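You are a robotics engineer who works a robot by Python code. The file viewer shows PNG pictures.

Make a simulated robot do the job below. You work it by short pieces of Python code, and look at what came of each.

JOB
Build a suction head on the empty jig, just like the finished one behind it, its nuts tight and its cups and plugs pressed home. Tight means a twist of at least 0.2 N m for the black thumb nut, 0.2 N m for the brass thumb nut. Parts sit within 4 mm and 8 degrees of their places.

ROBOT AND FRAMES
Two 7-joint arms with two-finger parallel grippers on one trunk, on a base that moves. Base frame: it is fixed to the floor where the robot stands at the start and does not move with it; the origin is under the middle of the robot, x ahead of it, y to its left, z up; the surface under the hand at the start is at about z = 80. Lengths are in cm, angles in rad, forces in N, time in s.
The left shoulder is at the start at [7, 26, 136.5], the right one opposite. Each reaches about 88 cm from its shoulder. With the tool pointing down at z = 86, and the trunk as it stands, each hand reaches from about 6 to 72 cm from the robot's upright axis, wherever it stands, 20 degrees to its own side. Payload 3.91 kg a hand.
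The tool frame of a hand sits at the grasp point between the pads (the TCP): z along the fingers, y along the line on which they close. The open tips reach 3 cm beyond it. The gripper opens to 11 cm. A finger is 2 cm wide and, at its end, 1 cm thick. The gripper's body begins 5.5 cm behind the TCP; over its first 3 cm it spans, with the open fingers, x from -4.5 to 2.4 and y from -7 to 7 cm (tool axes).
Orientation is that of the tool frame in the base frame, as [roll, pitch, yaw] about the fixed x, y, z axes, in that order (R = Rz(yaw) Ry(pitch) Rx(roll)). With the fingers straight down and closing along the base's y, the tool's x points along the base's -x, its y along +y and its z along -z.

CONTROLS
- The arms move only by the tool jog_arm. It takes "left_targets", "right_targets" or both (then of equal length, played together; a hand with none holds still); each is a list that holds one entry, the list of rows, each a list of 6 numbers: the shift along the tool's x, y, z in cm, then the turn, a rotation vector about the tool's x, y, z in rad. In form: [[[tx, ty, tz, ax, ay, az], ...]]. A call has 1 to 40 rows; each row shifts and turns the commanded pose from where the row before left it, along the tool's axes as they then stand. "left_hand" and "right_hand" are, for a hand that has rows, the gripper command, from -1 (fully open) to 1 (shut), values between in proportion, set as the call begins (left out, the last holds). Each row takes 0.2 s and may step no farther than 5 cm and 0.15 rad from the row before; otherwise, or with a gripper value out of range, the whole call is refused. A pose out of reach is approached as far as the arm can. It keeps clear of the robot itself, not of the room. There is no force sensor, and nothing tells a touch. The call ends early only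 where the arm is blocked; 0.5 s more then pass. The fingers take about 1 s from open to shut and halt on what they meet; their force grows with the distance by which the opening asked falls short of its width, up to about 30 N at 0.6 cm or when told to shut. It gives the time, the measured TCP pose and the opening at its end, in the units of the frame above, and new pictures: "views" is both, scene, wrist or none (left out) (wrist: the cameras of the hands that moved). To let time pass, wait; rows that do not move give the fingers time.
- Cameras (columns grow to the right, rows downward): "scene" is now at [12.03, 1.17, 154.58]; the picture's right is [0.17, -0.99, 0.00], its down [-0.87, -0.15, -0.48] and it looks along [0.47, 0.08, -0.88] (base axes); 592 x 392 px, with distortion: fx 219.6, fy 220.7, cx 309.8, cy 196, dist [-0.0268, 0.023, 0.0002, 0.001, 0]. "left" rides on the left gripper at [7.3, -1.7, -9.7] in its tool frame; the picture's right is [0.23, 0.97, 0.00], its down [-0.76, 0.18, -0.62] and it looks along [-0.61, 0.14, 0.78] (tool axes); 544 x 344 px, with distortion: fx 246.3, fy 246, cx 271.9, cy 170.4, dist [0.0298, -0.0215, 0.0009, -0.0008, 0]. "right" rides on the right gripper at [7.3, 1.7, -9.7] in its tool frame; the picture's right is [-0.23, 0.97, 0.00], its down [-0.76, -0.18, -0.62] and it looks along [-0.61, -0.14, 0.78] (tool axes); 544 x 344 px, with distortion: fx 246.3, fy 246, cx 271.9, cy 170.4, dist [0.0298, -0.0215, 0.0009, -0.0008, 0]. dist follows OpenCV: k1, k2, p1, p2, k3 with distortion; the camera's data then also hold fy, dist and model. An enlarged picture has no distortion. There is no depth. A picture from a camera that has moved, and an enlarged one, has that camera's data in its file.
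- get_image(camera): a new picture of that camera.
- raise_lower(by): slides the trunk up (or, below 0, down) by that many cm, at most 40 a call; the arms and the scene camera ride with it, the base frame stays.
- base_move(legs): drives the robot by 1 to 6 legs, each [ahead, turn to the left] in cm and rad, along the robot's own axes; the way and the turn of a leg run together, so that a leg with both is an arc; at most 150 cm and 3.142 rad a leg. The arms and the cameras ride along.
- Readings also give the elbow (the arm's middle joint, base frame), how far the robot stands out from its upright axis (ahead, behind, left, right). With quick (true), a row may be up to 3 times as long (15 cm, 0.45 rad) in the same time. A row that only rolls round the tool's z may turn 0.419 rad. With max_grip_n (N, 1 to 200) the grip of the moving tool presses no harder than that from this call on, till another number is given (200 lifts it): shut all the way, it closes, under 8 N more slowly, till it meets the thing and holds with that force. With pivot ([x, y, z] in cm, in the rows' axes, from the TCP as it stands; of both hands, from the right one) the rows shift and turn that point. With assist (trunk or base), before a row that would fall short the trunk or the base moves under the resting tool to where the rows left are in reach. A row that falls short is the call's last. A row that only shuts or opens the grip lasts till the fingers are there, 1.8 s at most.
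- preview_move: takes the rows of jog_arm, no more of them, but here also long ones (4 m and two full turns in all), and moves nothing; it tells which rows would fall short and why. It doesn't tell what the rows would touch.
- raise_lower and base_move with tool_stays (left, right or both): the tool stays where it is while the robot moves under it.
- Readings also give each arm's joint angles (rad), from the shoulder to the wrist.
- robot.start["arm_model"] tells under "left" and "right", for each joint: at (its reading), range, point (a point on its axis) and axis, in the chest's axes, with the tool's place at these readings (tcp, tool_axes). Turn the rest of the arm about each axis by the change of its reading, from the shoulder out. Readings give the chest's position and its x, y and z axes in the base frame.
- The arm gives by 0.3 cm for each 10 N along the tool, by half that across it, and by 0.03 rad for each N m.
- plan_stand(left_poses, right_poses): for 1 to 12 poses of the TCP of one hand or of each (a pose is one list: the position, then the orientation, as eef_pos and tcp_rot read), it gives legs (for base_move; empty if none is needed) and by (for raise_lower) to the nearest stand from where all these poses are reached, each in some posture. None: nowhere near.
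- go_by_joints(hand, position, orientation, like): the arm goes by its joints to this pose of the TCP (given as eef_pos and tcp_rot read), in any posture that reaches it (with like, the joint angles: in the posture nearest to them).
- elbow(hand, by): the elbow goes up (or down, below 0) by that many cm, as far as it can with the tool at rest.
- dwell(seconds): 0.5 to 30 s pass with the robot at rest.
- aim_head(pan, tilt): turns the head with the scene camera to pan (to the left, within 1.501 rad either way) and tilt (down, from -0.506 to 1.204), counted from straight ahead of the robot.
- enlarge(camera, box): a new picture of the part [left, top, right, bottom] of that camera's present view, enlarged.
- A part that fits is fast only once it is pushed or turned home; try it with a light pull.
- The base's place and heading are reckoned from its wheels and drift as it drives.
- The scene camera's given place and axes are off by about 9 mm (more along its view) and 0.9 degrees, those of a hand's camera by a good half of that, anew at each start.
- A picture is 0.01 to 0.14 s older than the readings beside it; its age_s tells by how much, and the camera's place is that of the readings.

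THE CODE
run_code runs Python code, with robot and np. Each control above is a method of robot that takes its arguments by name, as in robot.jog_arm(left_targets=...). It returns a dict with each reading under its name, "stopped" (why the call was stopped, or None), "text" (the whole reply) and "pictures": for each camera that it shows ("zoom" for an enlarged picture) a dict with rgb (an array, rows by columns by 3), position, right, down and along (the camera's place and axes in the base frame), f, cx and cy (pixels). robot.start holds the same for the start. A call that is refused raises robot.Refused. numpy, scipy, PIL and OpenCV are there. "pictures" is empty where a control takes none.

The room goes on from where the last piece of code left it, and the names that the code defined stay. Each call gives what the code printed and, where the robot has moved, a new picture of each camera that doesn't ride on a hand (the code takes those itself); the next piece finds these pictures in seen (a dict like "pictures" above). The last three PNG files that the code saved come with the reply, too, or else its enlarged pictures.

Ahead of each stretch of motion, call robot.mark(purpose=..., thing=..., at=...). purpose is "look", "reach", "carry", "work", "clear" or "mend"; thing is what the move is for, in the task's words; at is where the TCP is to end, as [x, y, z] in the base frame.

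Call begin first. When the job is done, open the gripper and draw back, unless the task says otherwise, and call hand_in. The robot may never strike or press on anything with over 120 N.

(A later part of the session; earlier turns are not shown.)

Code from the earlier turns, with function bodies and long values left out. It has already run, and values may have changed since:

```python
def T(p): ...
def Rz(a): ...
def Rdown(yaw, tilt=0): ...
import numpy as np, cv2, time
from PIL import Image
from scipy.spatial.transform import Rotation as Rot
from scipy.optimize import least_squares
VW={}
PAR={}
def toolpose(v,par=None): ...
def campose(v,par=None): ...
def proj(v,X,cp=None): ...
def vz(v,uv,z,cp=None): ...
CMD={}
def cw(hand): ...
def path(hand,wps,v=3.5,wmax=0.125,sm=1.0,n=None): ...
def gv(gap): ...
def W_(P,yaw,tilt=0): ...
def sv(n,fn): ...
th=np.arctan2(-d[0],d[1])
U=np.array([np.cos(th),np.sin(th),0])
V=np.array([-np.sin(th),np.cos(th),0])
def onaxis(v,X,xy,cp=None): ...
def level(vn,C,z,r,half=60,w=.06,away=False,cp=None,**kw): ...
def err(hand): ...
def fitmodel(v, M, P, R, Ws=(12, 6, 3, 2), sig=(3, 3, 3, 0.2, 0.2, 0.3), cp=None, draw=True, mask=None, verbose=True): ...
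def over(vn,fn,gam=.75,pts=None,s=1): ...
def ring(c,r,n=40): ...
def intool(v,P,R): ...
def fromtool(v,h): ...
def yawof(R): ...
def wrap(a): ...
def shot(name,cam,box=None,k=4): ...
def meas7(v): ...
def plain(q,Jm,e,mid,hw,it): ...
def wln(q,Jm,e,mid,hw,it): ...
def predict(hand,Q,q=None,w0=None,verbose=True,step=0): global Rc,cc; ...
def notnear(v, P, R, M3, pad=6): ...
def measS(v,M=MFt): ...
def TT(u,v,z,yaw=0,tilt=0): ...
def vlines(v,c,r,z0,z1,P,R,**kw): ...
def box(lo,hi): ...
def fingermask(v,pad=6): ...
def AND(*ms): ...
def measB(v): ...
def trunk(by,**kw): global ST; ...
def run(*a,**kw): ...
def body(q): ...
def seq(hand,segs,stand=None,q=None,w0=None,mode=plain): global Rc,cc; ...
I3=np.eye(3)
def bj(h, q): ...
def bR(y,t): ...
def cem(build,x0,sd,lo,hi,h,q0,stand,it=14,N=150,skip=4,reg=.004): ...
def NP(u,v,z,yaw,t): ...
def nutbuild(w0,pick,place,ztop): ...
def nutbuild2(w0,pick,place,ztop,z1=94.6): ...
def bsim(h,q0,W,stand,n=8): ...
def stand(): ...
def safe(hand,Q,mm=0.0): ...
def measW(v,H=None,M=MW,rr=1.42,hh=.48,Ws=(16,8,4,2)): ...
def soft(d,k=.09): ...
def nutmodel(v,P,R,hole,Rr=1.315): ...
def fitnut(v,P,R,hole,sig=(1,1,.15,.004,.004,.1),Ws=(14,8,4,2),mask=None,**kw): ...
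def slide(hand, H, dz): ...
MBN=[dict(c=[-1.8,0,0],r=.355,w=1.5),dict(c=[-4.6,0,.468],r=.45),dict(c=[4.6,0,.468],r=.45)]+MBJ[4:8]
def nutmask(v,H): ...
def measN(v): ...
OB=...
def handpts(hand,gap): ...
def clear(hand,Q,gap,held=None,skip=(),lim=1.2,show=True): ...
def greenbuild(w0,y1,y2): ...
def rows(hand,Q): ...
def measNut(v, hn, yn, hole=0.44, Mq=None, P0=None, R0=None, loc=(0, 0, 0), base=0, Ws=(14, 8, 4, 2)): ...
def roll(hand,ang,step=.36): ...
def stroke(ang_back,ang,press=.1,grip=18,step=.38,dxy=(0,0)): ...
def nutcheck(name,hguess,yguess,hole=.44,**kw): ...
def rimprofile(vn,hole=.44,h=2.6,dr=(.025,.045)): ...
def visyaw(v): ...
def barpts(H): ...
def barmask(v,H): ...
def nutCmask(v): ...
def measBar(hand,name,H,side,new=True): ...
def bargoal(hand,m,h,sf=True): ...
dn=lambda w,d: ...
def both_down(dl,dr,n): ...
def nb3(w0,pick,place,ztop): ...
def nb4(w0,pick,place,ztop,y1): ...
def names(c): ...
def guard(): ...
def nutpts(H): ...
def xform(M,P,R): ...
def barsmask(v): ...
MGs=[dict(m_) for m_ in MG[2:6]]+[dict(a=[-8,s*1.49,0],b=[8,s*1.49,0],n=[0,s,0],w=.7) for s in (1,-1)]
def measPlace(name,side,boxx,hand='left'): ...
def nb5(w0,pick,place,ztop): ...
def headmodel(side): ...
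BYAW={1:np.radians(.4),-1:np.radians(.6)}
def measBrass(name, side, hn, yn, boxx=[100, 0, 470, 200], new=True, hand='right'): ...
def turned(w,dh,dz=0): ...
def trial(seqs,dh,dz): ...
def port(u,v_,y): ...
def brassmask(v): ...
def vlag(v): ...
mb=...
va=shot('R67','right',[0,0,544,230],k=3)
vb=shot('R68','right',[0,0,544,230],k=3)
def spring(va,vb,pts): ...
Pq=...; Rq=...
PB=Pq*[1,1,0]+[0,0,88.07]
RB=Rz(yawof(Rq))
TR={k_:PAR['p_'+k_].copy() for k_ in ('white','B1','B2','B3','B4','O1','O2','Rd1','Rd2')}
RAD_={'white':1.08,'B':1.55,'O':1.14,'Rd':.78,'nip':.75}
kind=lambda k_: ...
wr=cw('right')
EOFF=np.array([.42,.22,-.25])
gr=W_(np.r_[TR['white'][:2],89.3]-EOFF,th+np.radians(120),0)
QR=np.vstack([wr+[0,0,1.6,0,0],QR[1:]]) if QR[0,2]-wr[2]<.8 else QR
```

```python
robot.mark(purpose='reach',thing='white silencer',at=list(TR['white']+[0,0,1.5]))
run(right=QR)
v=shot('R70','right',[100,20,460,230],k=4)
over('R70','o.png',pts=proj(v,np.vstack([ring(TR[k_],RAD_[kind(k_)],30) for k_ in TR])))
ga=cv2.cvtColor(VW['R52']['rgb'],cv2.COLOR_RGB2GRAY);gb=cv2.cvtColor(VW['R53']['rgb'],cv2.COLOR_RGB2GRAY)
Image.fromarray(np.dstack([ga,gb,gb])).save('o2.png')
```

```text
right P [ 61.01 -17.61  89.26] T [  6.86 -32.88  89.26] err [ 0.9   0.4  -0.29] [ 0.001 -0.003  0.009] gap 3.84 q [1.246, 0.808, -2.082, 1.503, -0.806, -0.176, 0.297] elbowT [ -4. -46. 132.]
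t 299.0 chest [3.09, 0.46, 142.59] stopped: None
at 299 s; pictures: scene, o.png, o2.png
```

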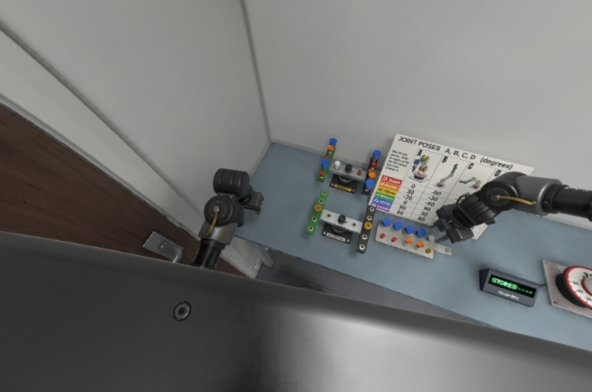

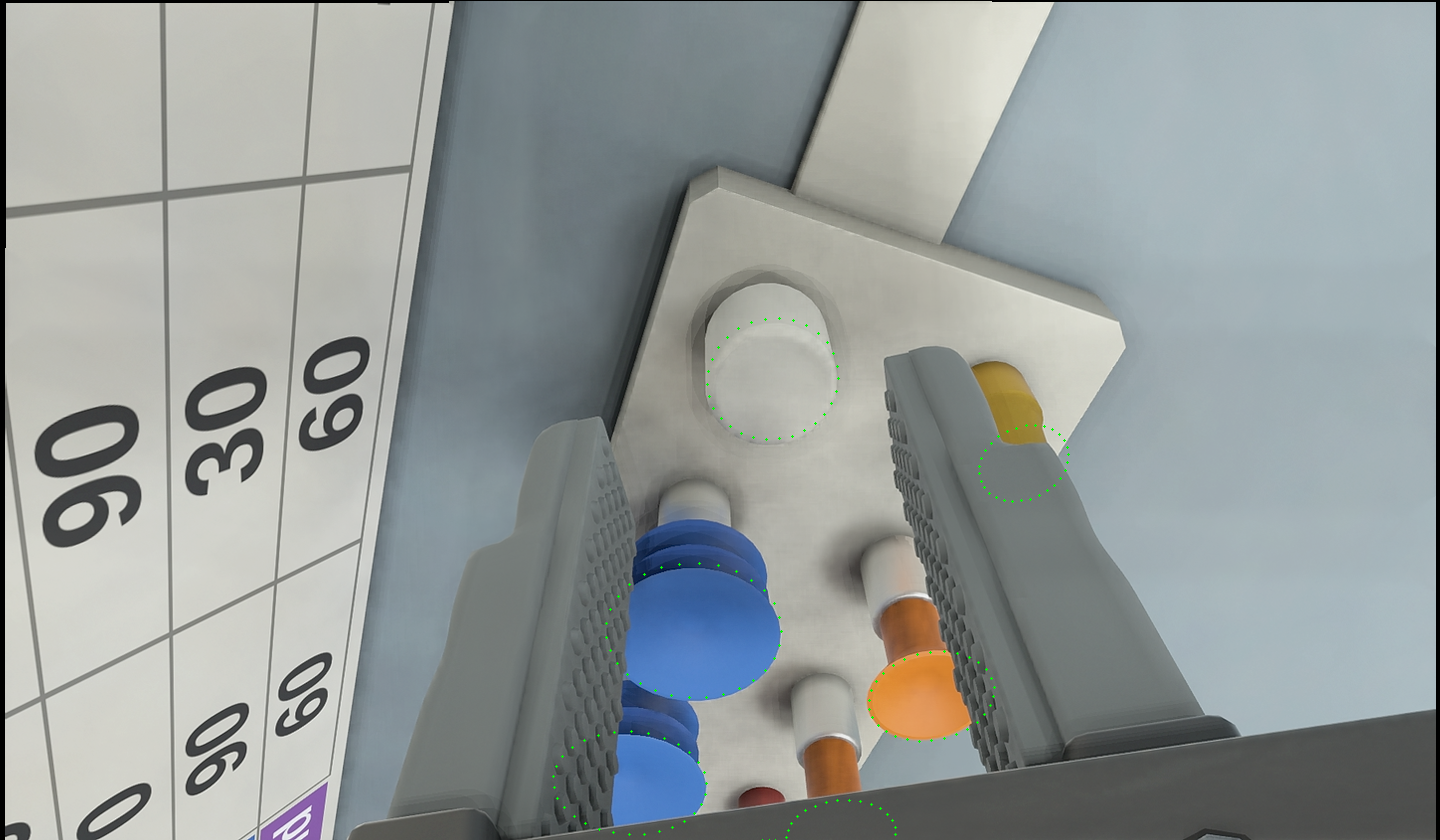

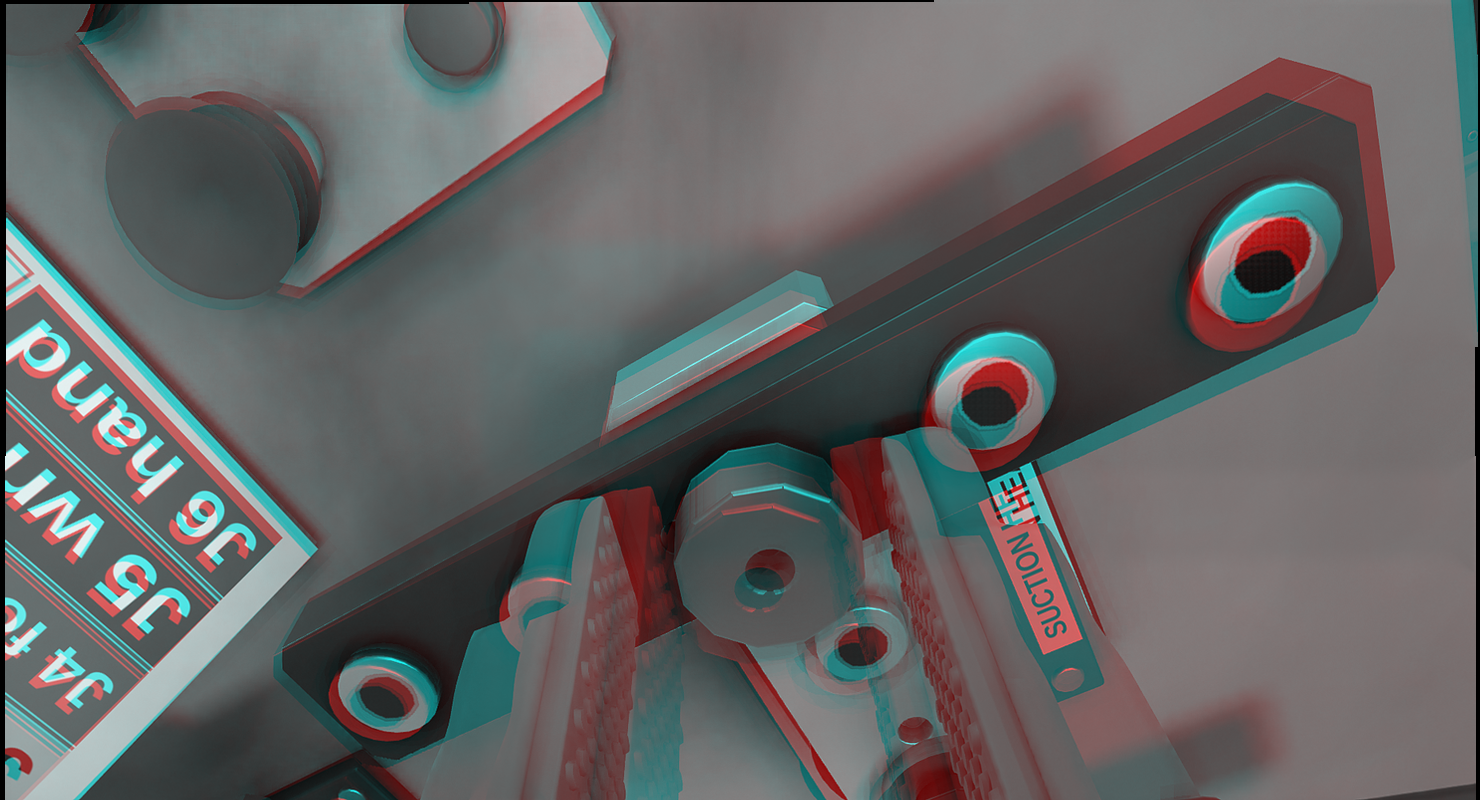

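```python
def fixcmd(hand,dyaw=0,dp=(0,0,0),drot=None):
    CMD[hand]['w'][3]+=dyaw;CMD[hand]['R']=Rz(dyaw)@CMD[hand]['R'];CMD[hand]['w'][:3]+=dp
fixcmd('right',.011,(.9,.4,0));fixcmd('left',.004,(-.3,.45,0));EOFF=np.array([0,0,-.28])
v=VW['R70']
# the tray's shift in this frame, from the blue and orange lips
sh=[]
for k_ in ('B4','O2'):
    P,R=fitmodel(v,[dict(c=[0,0,0],r=RAD_[kind(k_)])],TR[k_],I3,Ws=(10,5,2),sig=(.5,.5,.02,.001,.001,.001),mask=fingermask(v),verbose=True);sh.append(P-TR[k_])
sh=np.mean(sh,0);print(sh)
for k_ in TR: TR[k_][:2]+=sh[:2]
Pt,Rt=toolpose(v);wr=cw('right');gr=wr.copy();gr[:3]+=TR['white']+[0,0,1.4]-Pt
Q=path('right',[wr+np.r_[(gr-wr)[:2],-1.5,0,0],gr],v=1.5);print((Q-wr).round(2));clear('right',Q,3.5,lim=1)
run(right=Q,rg=gv(3.5))
v=shot('R71','right',[190,70,390,230],k=5);over('R71','o.png',pts=proj(v,np.vstack([ring(TR[k_],RAD_[kind(k_)],30) for k_ in TR])));print(toolpose(v)[1].T@(TR['white']-toolpose(v)[0]))
```

```text
fit R70 P [ 59.379 -13.642  85.542] rpy [-0. -0.  0.] sd [0.015 0.016 0.02  0.001 0.001 0.001] 43:0.2/0.3
fit R70 P [ 55.007 -14.925  85.627] rpy [-0.  0.  0.] sd [0.02  0.02  0.02  0.001 0.001 0.001] 19:0.0/0.1
[ 0.011   0.0393 -0.0015]
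[[-0.05 -0.01 -0.18 -0.    0.  ]
 [-0.34 -0.05 -1.29 -0.    0.  ]
 [-0.44 -0.06 -2.69 -0.    0.  ]
 [-0.44 -0.06 -3.85 -0.    0.  ]
 [-0.44 -0.06 -4.03  0.    0.  ]]
  near: [('twhite', 0.56, 'row 3', 'hand')]
right P [ 60.58 -17.43  85.26] T [  6.5  -32.59  85.26] err [ 0.01  0.24 -0.26] [ 0.002 -0.003 -0.002] gap 3.55 q [1.157, 0.756, -2.08, 1.395, -0.737, -0.171, 0.26] elbowT [ -4. -45. 129.]
t 300.5 chest [3.13, 0.44, 142.59] stopped: None
[0.1241 0.2067 1.453 ]
at 301 s; pictures: scene, o.png
```

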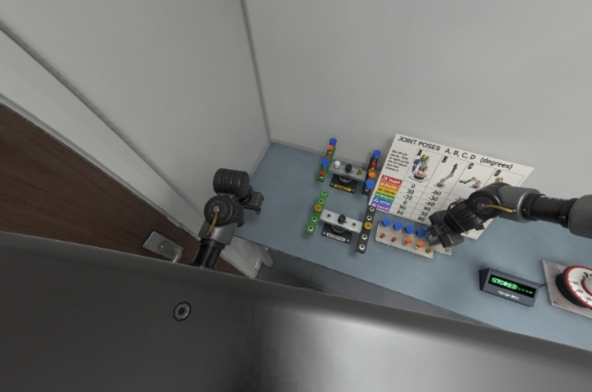

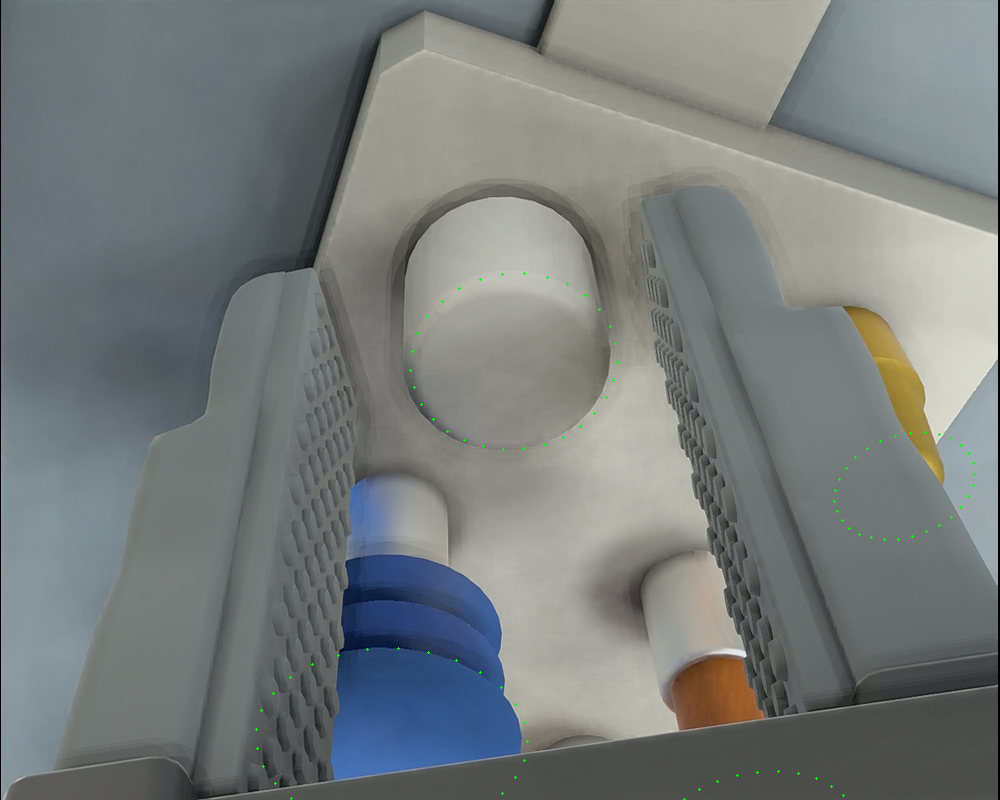

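```python
def lathe(v,P,R,prof):
    M=[]
    for e in prof:
        if e[0]=='cyl': M+=vlines(v,[0,0],e[3],e[1],e[2],P,R,w=e[4] if len(e)>4 else 1)
        elif e[0]=='full': M.append(dict(c=[0,0,e[1]],r=e[2]))
        else: M.append(dict(c=[0,0,e[1]],r=e[2],side=(e[3] if len(e)>3 else 70)*(1 if e[0]=='near' else -1)))
    return M
def fitpart(v,prof,P,R,sig=(.3,.3,.03,.004,.004,1e-4),Ws=(12,6,3,2),mask=None,verbose=True):
    return fitmodel(v,lathe(v,P,R,prof),P,R,Ws=Ws,sig=sig,mask=mask or fingermask(v,-2),verbose=verbose)
v=VW['R71']
P,R=fitpart(v,[('far',-.1,1.08),('cyl',-1.5,-.25,1.1)],TR['white'],I3);print(P-TR['white'],intool(v,P,R)[0])
zb=level('R71',P,P[2]-1.65,1.1,half=60,w=.15);print(zb-P[2]);over('R71','o.png')
```

```text
fit R71 P [ 60.561 -17.658  83.832] rpy [ 0. -0. -0.] sd [0.015 0.018 0.027 0.004 0.004 0.   ] 16:-0.1/0.2 9:-0.4/0.4 9:-0.4/0.5
[0.0198 0.0927 0.0094] [0.0739 0.1262 1.4439]
R71 level z 81.97 lateral 0.00 r 1.100 q 0.24
-1.8651113233032248
at 301 s; pictures: o.png
```

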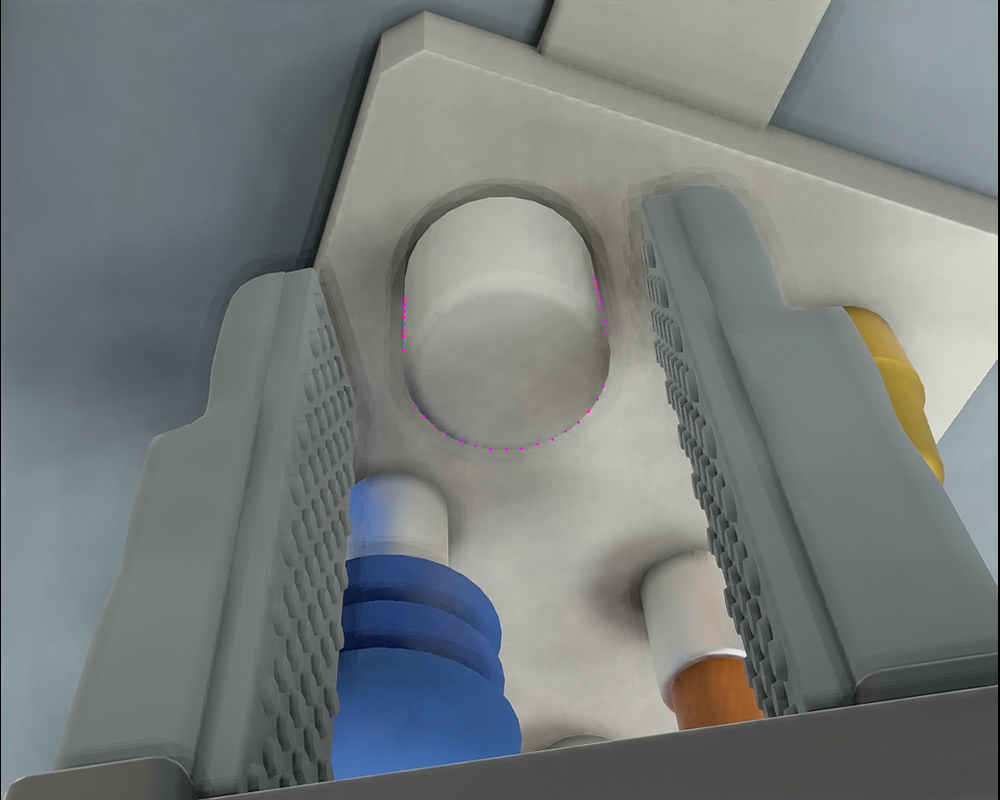

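```python
PROF={'white':[('far',-.1,1.08),('cyl',-1.6,-.25,1.1),('near',-1.865,1.1,60)]}
Pt,Rt=toolpose(v);w=cw('right');w[:3]+=Rt@[0.03,.08,0]
run(right=np.array([w]*5),rg=1,max_grip_n=200)
v=shot('R72','right',[190,70,390,230],k=5);P1,R1=fitpart(v,PROF['white'],P,I3,sig=(.3,.3,.03,.01,.01,1e-4));H1=intool(v,P1,R1);print(H1[0])
robot.mark(purpose='carry',thing='white silencer',at=list(PB+RB@[4.6,0,0]+[0,0,4.4]))
run(right=np.array([w+[0,0,z,0,0] for z in (.3,1,1.9,2.4)]))
v=shot('R73','right',[190,50,390,210],k=5);P2,R2=fitpart(v,PROF['white'],*fromtool(v,H1),sig=(.3,.3,.01,.01,.01,1e-4));H2=intool(v,P2,R2);print(H2[0]);over('R73','o.png',pts=proj(v,ring([P1[0],P1[1],81.3],.45,30)))
```

```text
right P [ 60.4  -17.48  85.19] T [  6.31 -32.59  85.19] err [-0.14  0.27 -0.33] [ 0.001 -0.003 -0.002] gap 2.05 q [1.166, 0.745, -2.112, 1.391, -0.714, -0.161, 0.271] elbowT [ -4. -44. 130.]
t 301.9 chest [3.24, 0.35, 142.83] stopped: None
fit R72 P [ 60.519 -17.58   83.843] rpy [-0.06 -0.14  0.  ] sd [0.018 0.019 0.028 0.01  0.009 0.   ] 13:-1.0/1.2 0:0.0/0.0 0:0.0/0.0 14:-0.2/0.2
[ 0.1063 -0.0097  1.4004]
right P [ 60.56 -17.85  87.66] T [  6.37 -32.99  87.66] err [ 0.02 -0.1  -0.26] [ 0.002 -0.003 -0.002] gap 2.05 q [1.213, 0.785, -2.1, 1.47, -0.761, -0.18, 0.291] elbowT [ -4. -45. 131.]
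t 303.1 chest [3.24, 0.34, 142.83] stopped: None
fit R73 P [ 60.561 -17.908  86.274] rpy [-0.18 -0.25  0.  ] sd [0.013 0.016 0.01  0.009 0.009 0.   ] 13:-0.7/0.7 0:0.0/0.0 0:0.0/0.0 12:-0.4/0.4
[ 0.0999 -0.0098  1.3991]
at 303 s; pictures: scene, o.png
```

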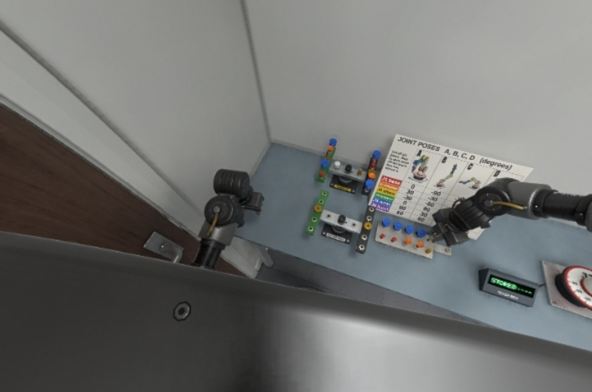

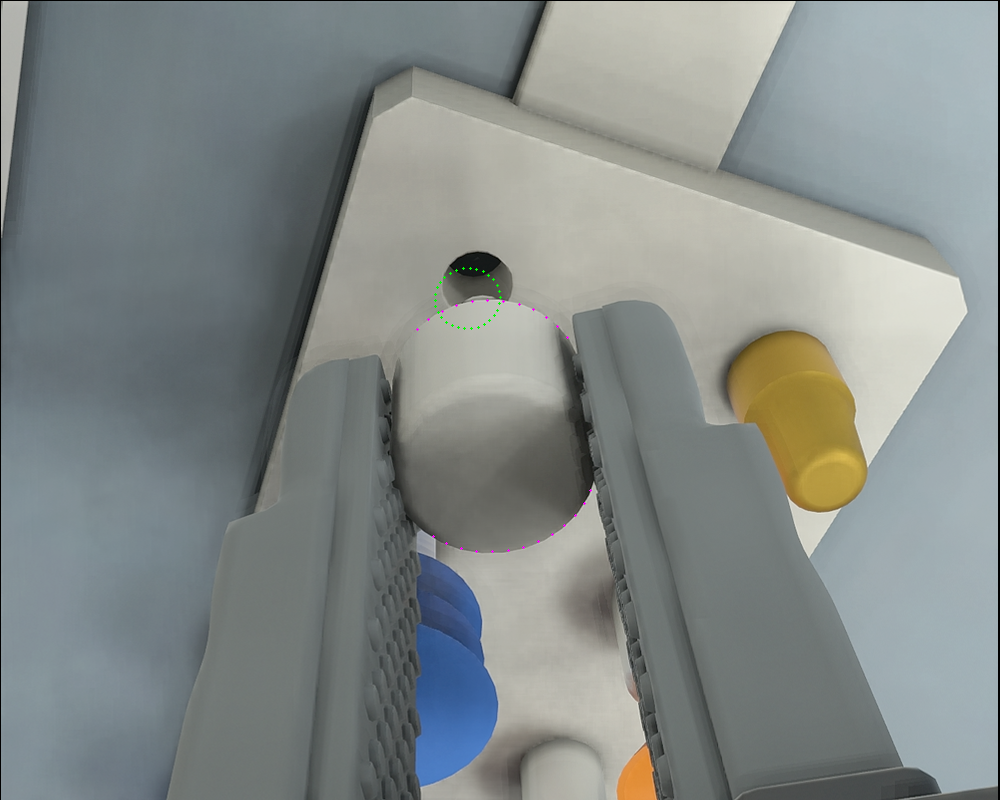

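```python
v=VW['R73'];HP=slide('right',(H2[0],H1[1]),.02);P,R=fromtool(v,HP)
X=vz(v,(481,295),P[2]-3.6);o=campose(v)[0];dxy=(o-P)[:2]/np.linalg.norm((o-P)[:2])
for r_ in (.3,.35,.4): print(r_,onaxis(v,X,P[:2]+dxy*r_)[0]-P[2])
LEN={'white':2.52,'B':4.25,'O':4.33,'Rd':1.94};STEM=1.2
def partpts(k,H): 
    L=LEN[k];return np.vstack([ring([0,0,0],RAD_[k],12),ring([0,0,-min(L,2)],RAD_[k],12),ring([0,0,-L],.65,8),ring([0,0,-L-STEM],.4,8)])@H[1].T+H[0]
PORT={'white':(4.6,0,.468),'nip':(-4.6,0,.468)}
for k_,s,u in (('B1',1,7.2),('O1',1,3.6),('B2',1,-3.6),('Rd1',1,-7.2),('B3',-1,7.2),('Rd2',-1,3.6),('O2',-1,-3.6),('B4',-1,-7.2)): PORT[k_]=tuple(np.array([s*8.8,0,1.6])+Rz(-np.pi/2+BYAW[s])@[u,0,.468])
def portpos(k_,Pq=None,Rq=None): return (PB if Pq is None else Pq)+(RB if Rq is None else Rq)@np.array(PORT[k_])
def hoverpose(k_,H,yaw,h=.9):
    Rt=Rdown(th+np.radians(yaw));return W_(portpos(k_)+[0,0,h+STEM+LEN[kind(k_)]]-Rt@H[0]-EOFF,th+np.radians(yaw),0)
OB.pop('twhite');wr=cw('right');gr=hoverpose('white',HP,115)
QR=path('right',[wr+[0,0,4,0,0],TT(5,-12,97,118),TT(2.5,-2,96.8,116),gr]);print(np.c_[np.array([T(q[:3]) for q in QR]),np.degrees(QR[:,3]-th)].round(1))
c=clear('right',QR,2.1,held=partpts('white',HP),lim=1.6)
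if safe('right',QR) and c>.7:
    run(right=QR);v=shot('R74','right',[60,0,490,230],k=4);sv('R74','o.png')
```

```text
0.3 -3.7760078136842736
0.35 -3.6661899397439015
0.4 -3.5563720658035294
[[  6.4 -32.9  88.4 120.6]
 [  6.4 -32.7  91.  120.6]
 [  6.2 -30.4  92.5 120.3]
 [  6.  -27.2  93.3 119.9]
 [  5.8 -23.9  94.1 119.5]
 [  5.6 -20.7  94.9 119.1]
 [  5.4 -17.4  95.7 118.7]
 [  5.1 -14.2  96.5 118.3]
 [  4.7 -10.9  96.9 117.8]
 [  3.9  -7.7  96.9 117.1]
 [  3.1  -4.4  96.8 116.5]
 [  2.2  -1.2  96.5 115.9]
 [  1.1   1.8  95.7 115.4]
 [  0.3   4.3  95.  115.1]
 [  0.1   4.7  94.9 115. ]]
  near: [('nutC', 0.19, 'row 12', 'held'), ('portL', 1.22, 'row 14', 'held'), ('nutL', 1.41, 'row 14', 'hand'), ('tB4', 1.05, 'row 0', 'hand')]
  model: wall,body,j6,j5,j4,j7 [1.   0.36 1.7  0.21 0.66 1.77] end q [ 1.28 -0.01 -1.93  1.44 -1.18 -0.25  1.15] elbow [  2. -17. 131.]
preview {'right': 15} every row is in reach
at 303 s; pictures: scene
```

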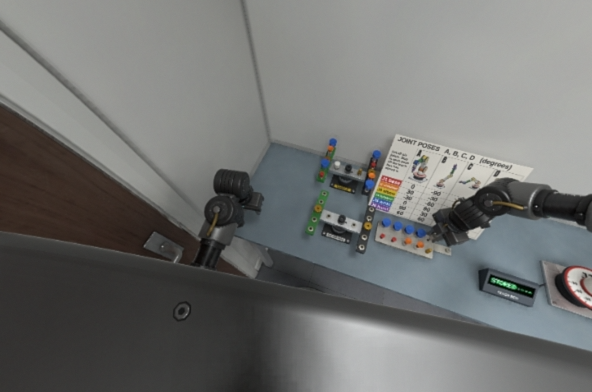

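```python
fixcmd('right',0,(0,0,-.28));EOFF=np.zeros(3)
wr=cw('right');gr=hoverpose('white',HP,115)
QR=path('right',[wr+[0,0,4,0,0],TT(5,-12,96.9,118),TT(3.4,2.5,96.6,116),gr]);c=clear('right',QR,2.1,held=partpts('white',HP),lim=1.6)
if safe('right',QR) and c>.7:
    run(right=QR);v=shot('R74','right',[60,0,490,230],k=4);sv('R74','o.png')
```

```text
near: [('beam', 1.44, 'row 14', 'held'), ('portL', 0.94, 'row 14', 'held'), ('blackbar', 1.56, 'row 9', 'held'), ('nutL', 1.41, 'row 14', 'hand'), ('tray', 1.36, 'row 0', 'held'), ('tB4', 1.05, 'row 0', 'hand')]
  model: wall,body,j6,j5,j4,j7 [1.   0.36 1.7  0.21 0.66 1.78] end q [ 1.27 -0.01 -1.93  1.43 -1.18 -0.25  1.15] elbow [  1. -17. 130.]
preview {'right': 15} every row is in reach
right P [44.32 16.78 94.46] T [-0.1   4.71 94.46] err [-0.2  -0.09 -0.12] [ 0.007 -0.002  0.001] gap 2.05 q [1.265, 0.003, -1.922, 1.442, -1.18, -0.264, 1.15] elbowT [  2. -17. 131.]
t 306.8 chest [3.16, 0.45, 142.7] stopped: None
at 307 s; pictures: scene, o.png
```

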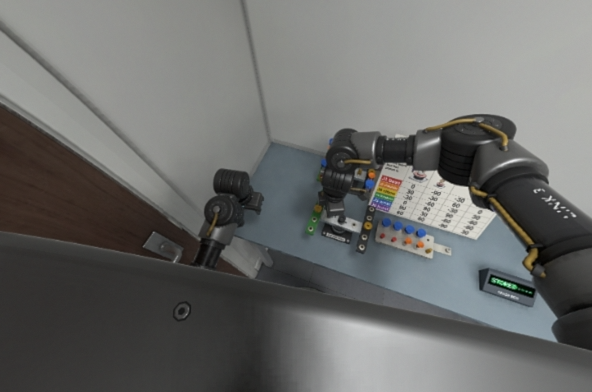

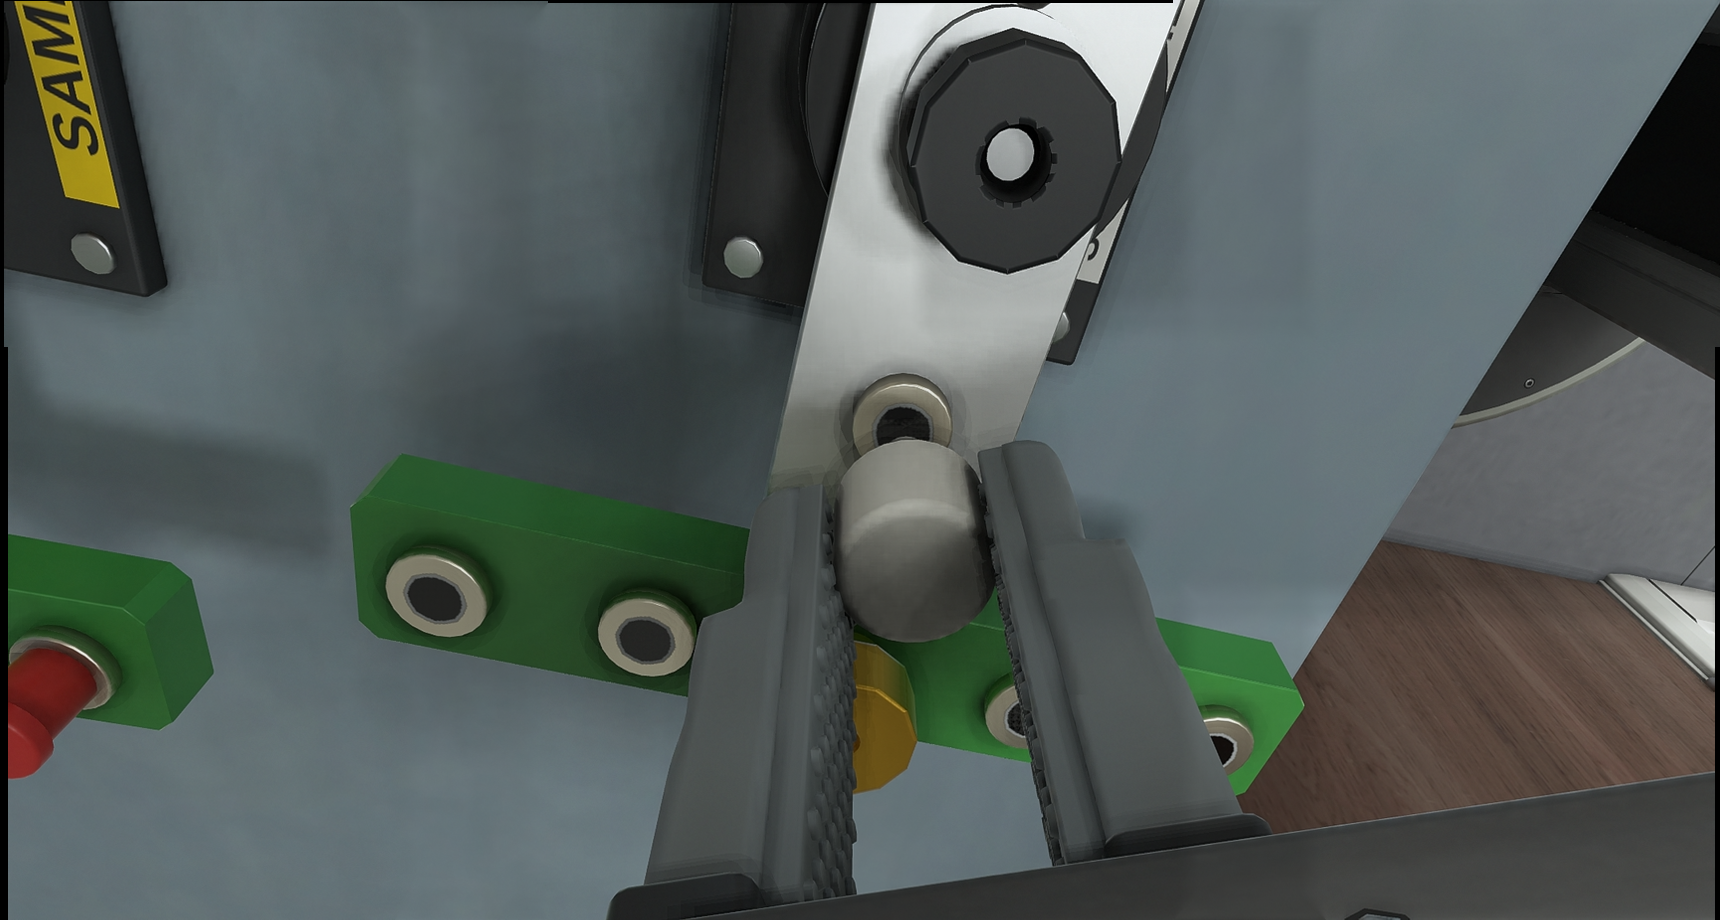

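```python
MBc=[m_ for m_ in MBN if 'c' in m_]+[dict(a=[s*.2,y,0],b=[s*7.1,y,0],n=[0,np.sign(y),0],w=.6) for s in (1,-1) for y in (1.99,-1.99)]
MH=MBc+xform(MGs,[8.8,0,1.6],Rz(-np.pi/2+BYAW[1]))+xform(MGs,[-8.8,0,1.6],Rz(-np.pi/2+BYAW[-1]))
PLACED={}
def hullpart(k): L=LEN[k];return np.vstack([ring([0,0,0],RAD_[k]+.05,16),ring([0,0,-min(L-.3,2)],RAD_[k]+.05,16),ring([0,0,-L],.7,12)])
def headmask(v,held=None):
    ms=[fingermask(v),nutCmask(v),brassmask(v)]
    for k_ in PLACED: ms.append(notnear(v,portpos(k_)+[0,0,LEN[kind(k_)]],I3,hullpart(kind(k_)),6))
    if held is not None:
        P,R=fromtool(v,held[1]);ms.append(notnear(v,P,R,np.vstack([hullpart(held[0]),ring([0,0,-LEN[held[0]]-STEM],.42,8)]),5))
    return AND(*ms)
def barhide(v):
    # beam features hidden behind the bars
    return barsmask(v)
def measPort(name,k_,H,new=True,boxx=[60,0,490,230],Ws=(24,12,6,3,2),refit=True):
    v=shot(name,'right',boxx,k=4) if new else VW[name];kd=kind(k_)
    P,R=fromtool(v,H)
    if refit:
        Pf,Rf=fitpart(v,PROF[kd],P,R,sig=(.15,.15,.02,.01,.01,1e-4),verbose=False);Hf=intool(v,Pf,Rf);print(' in hand',Hf[0].round(3),'(was',H[0].round(3),') tilt',np.degrees(Hf[1][:2,2]).round(2));P,R=Pf,Rf
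    else: Hf=H
    Pq,Rq=fitmodel(v,MH,PB,RB,Ws=Ws,sig=(.6,.6,.3,.015,.015,.03),mask=headmask(v,(kd,Hf)),verbose=False)
    S=portpos(k_,Pq,Rq);tip=P+R@[0,0,-LEN[kd]-STEM];d=Rq.T@(tip-S);d=np.array([-d[1],d[0],d[2]]);n=Rq[:,2];na=R[:,2]
    print(' head',Pq.round(2),'yaw %.2f'%np.degrees(yawof(Rq)),'tilt u,v',np.degrees([n@U,n@V]).round(2),'| tip rel port (u,v,z)',d.round(3),'part tilt rel head',np.degrees([(na-n)@U,(na-n)@V]).round(2),'| err',err('right').round(2))
    return dict(v=v,P=P,R=R,S=S,tip=tip,d=d,Pq=Pq,Rq=Rq,H=Hf,n=n)
def showPort(m_,kd,fn='o.png'):
    over(m_['v']['name'],fn,pts=proj(m_['v'],np.vstack([ring([0,0,-LEN[kd]-STEM],.33,20)@m_['R'].T+m_['P'],ring(m_['S'],.45,20)])))
STEM=1.2;mq=measPort('R74','white',HP,new=False);showPort(mq,'white')
```

```text
in hand [ 0.094 -0.009  1.415] (was [ 0.087 -0.011  1.419] ) tilt [-0.32 -0.12]
 head [45.46 12.25 87.98] yaw 103.52 tilt u,v [-0.26 -0.19] | tip rel port (u,v,z) [ 0.024 -0.029  0.925] part tilt rel head [0.1  0.16] | err [-0.2  -0.09 -0.12]
at 307 s; pictures: o.png
```

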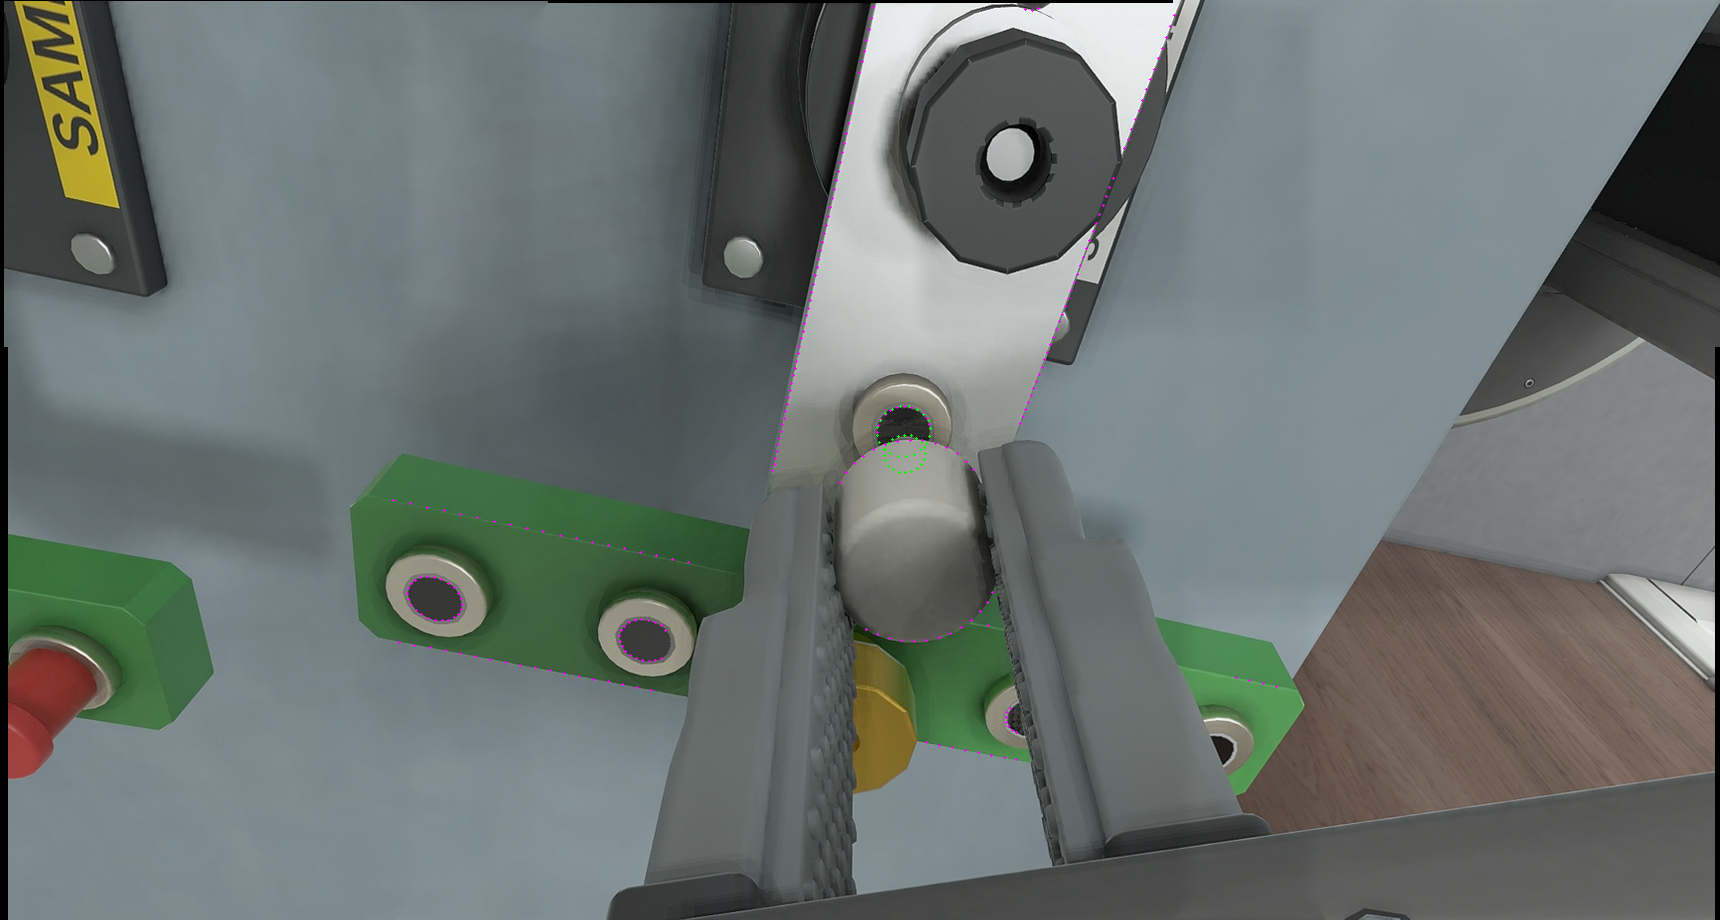

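```python
PB,RB=mq['Pq'],Rz(yawof(mq['Rq']))
def go(d,n=2,quiet=True,**kw):
    w=cw('right');return run(right=np.array([w+np.r_[np.array(d)*s,0,0] for s in np.linspace(0,1,n+1)[1:]]),quiet=quiet,**kw)
uvz=lambda d: d[0]*U+d[1]*V+np.array([0,0,d[2]])
go(uvz([-.01,.02,-.72]));mq=measPort('R75','white',mq['H'],boxx=[140,0,420,200])
d=mq['d'];w=cw('right');w1=w+np.r_[uvz([-d[0]*.6,-d[1]*.6,-.08]),0,0] if np.hypot(*d[:2])>.04 else dn(w,.08)
run(right=np.array([w1,dn(w1,.15),dn(w1,.35),dn(w1,d[2]+.35)]),quiet=True);mq=measPort('R76','white',mq['H'],boxx=[140,0,420,200]);showPort(mq,'white')
```

```text
in hand [ 0.093 -0.01   1.41 ] (was [ 0.094 -0.009  1.415] ) tilt [-0.45 -0.11]
 head [45.61 12.31 88.09] yaw 103.55 tilt u,v [-0.37 -0.25] | tip rel port (u,v,z) [ 0.027 -0.172  0.215] part tilt rel head [0.08 0.43] | err [ 0.01 -0.18  0.04]
 in hand [ 0.093 -0.01   1.406] (was [ 0.093 -0.01   1.41 ] ) tilt [-0.57 -0.09]
 head [45.6  12.32 88.01] yaw 103.51 tilt u,v [-0.42 -0.17] | tip rel port (u,v,z) [-0.157  0.113 -0.09 ] part tilt rel head [-0.05  0.46] | err [-0.25  0.09  0.29]
at 308 s; pictures: scene, o.png
```

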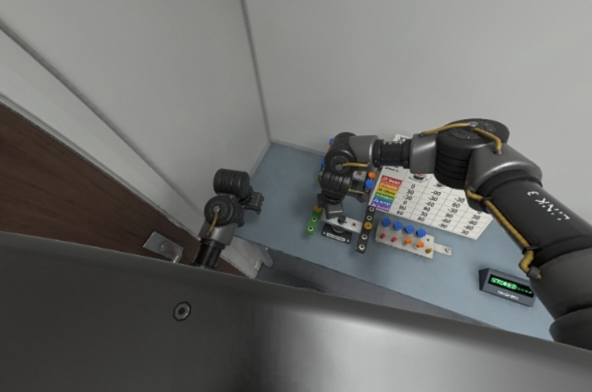

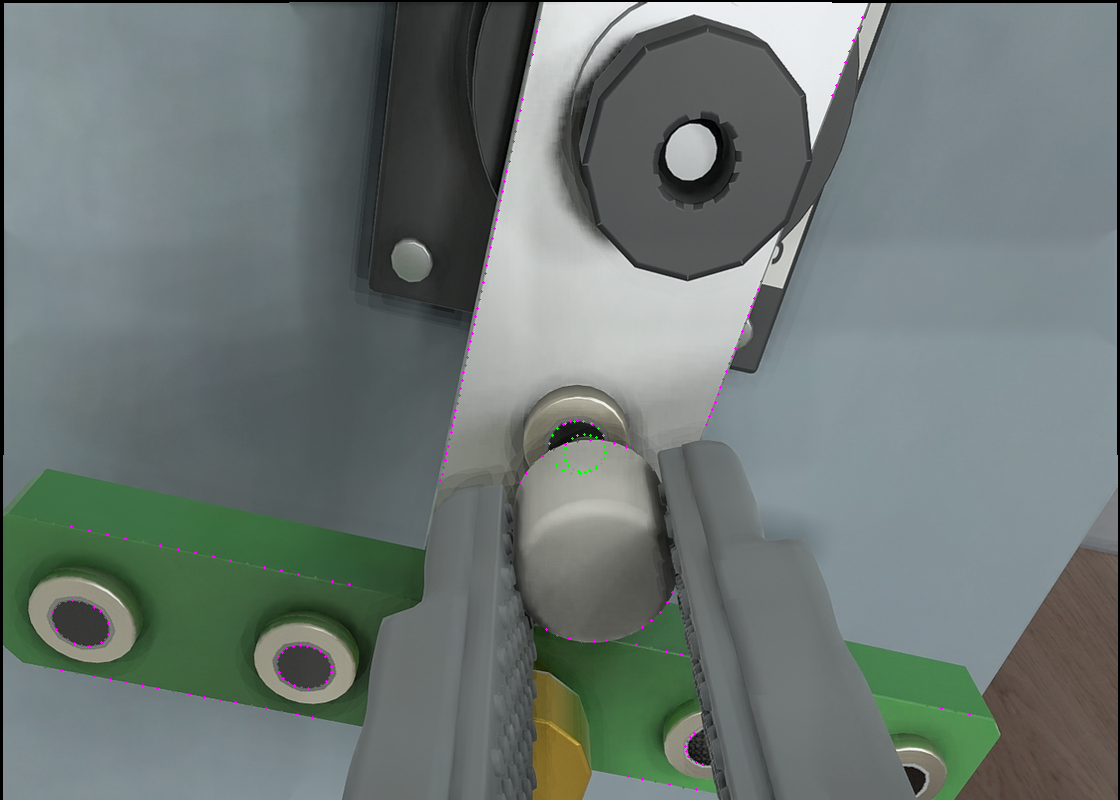

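```python
robot.mark(purpose='work',thing='white silencer',at=list(cw('right')[:3]-[0,0,1]))
d=mq['d'];go(uvz([-d[0],-d[1],.06]),n=2);mq=measPort('R77','white',mq['H'],boxx=[140,0,420,200]);showPort(mq,'white')
```

```text
in hand [ 0.092 -0.011  1.402] (was [ 0.093 -0.01   1.406] ) tilt [-0.67 -0.1 ]
 head [45.65 12.3  88.07] yaw 103.50 tilt u,v [-0.25 -0.12] | tip rel port (u,v,z) [ 0.058  0.002 -0.348] part tilt rel head [0.09 1.04] | err [-0.14  0.06  0.06]
at 309 s; pictures: scene, o.png
```

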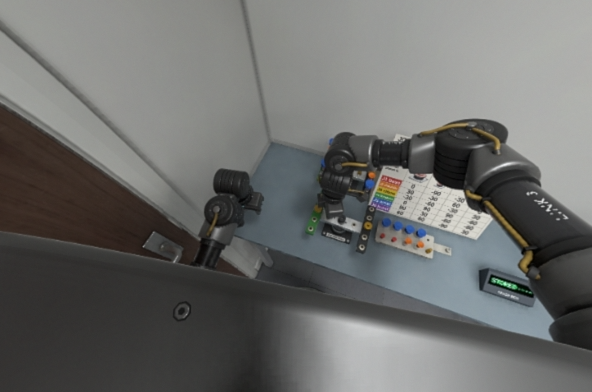

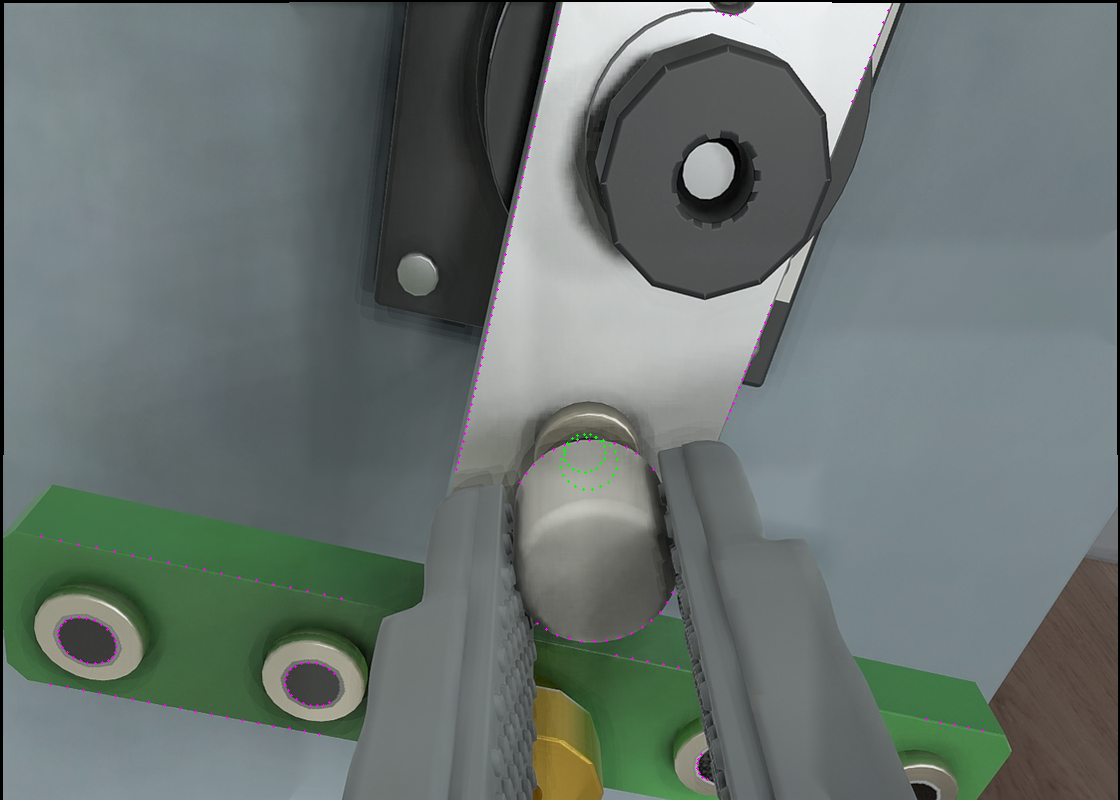

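```python
k=78
for dz in (.55,.35,.3):
    go([0,0,-dz],n=2);mq=measPort('R%d'%k,'white',HP,boxx=[140,0,420,200]);k+=1
    if np.degrees(np.hypot(*mq['n'][:2]))>1.5: break
showPort(mq,'white')
```

```text
in hand [ 0.094 -0.01   1.414] (was [ 0.087 -0.011  1.419] ) tilt [-0.33 -0.12]
 head [45.6  12.31 88.06] yaw 103.46 tilt u,v [-0.29 -0.24] | tip rel port (u,v,z) [ 0.031  0.032 -0.909] part tilt rel head [0.04 0.77] | err [-0.18 -0.02 -0.02]
 in hand [ 0.091 -0.011  1.415] (was [ 0.087 -0.011  1.419] ) tilt [-0.33 -0.11]
 head [45.7  12.36 88.05] yaw 103.41 tilt u,v [-0.33 -0.16] | tip rel port (u,v,z) [ 0.017  0.017 -1.184] part tilt rel head [0.09 0.55] | err [-0.17  0.02  0.04]
 in hand [ 0.093 -0.01   1.415] (was [ 0.087 -0.011  1.419] ) tilt [-0.31 -0.1 ]
 head [45.69 12.36 88.05] yaw 103.43 tilt u,v [-0.32 -0.16] | tip rel port (u,v,z) [ 0.015  0.012 -1.177] part tilt rel head [0.01 0.5 ] | err [-0.19  0.    0.36]
at 311 s; pictures: scene, o.png
```

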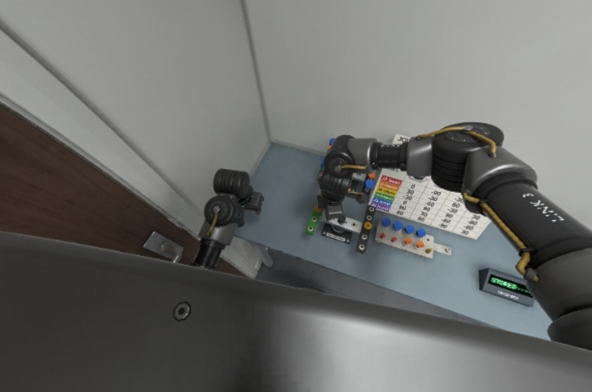

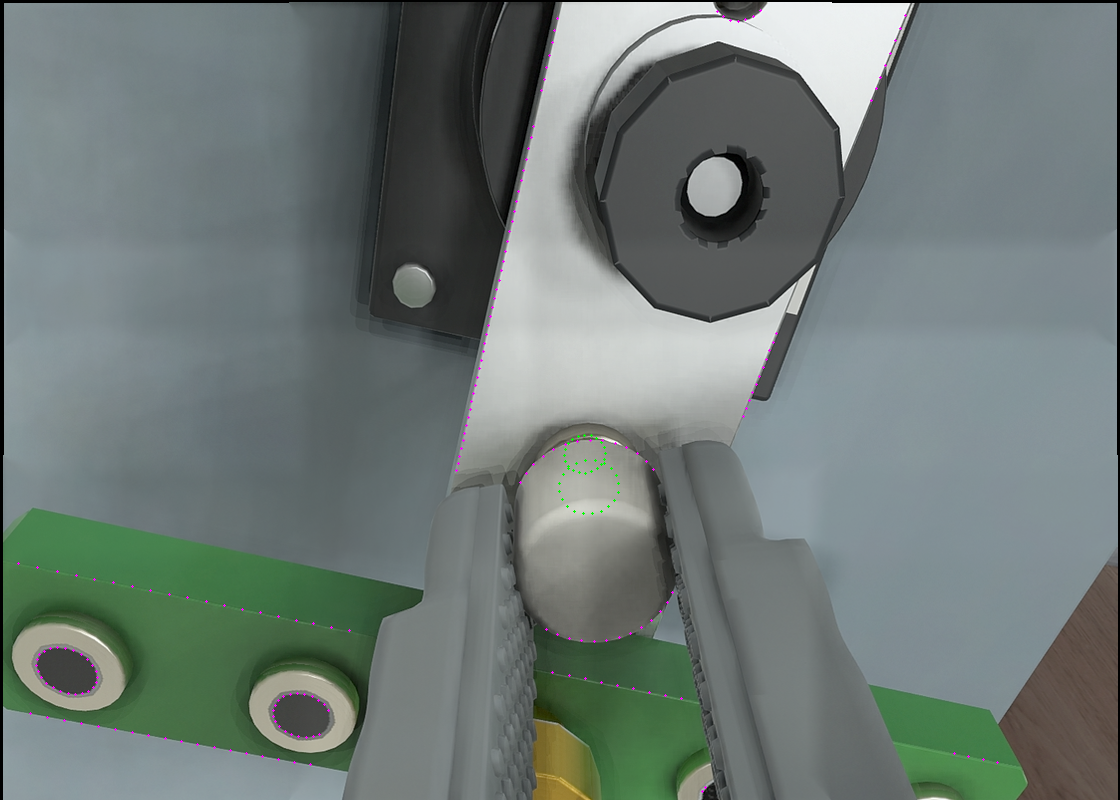

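```python
go([0,0,-.3],n=2);mq=measPort('R81','white',HP,boxx=[140,0,420,200])
go([0,0,.95],n=3);mq=measPort('R82','white',HP,boxx=[140,0,420,200]);showPort(mq,'white')
```

```text
in hand [ 0.092 -0.01   1.415] (was [ 0.087 -0.011  1.419] ) tilt [-0.3  -0.11]
 head [45.59 12.43 88.04] yaw 103.44 tilt u,v [-0.22  0.36] | tip rel port (u,v,z) [ 0.014  0.001 -1.157] part tilt rel head [0.02 0.44] | err [-0.19  0.06  0.64]
 in hand [ 0.092 -0.012  1.415] (was [ 0.087 -0.011  1.419] ) tilt [-0.31 -0.12]
 head [45.59 12.27 88.03] yaw 103.40 tilt u,v [-0.29 -0.11] | tip rel port (u,v,z) [ 0.014  0.013 -1.174] part tilt rel head [0.07 0.5 ] | err [-0.17 -0.02 -0.28]
at 313 s; pictures: scene, o.png
```

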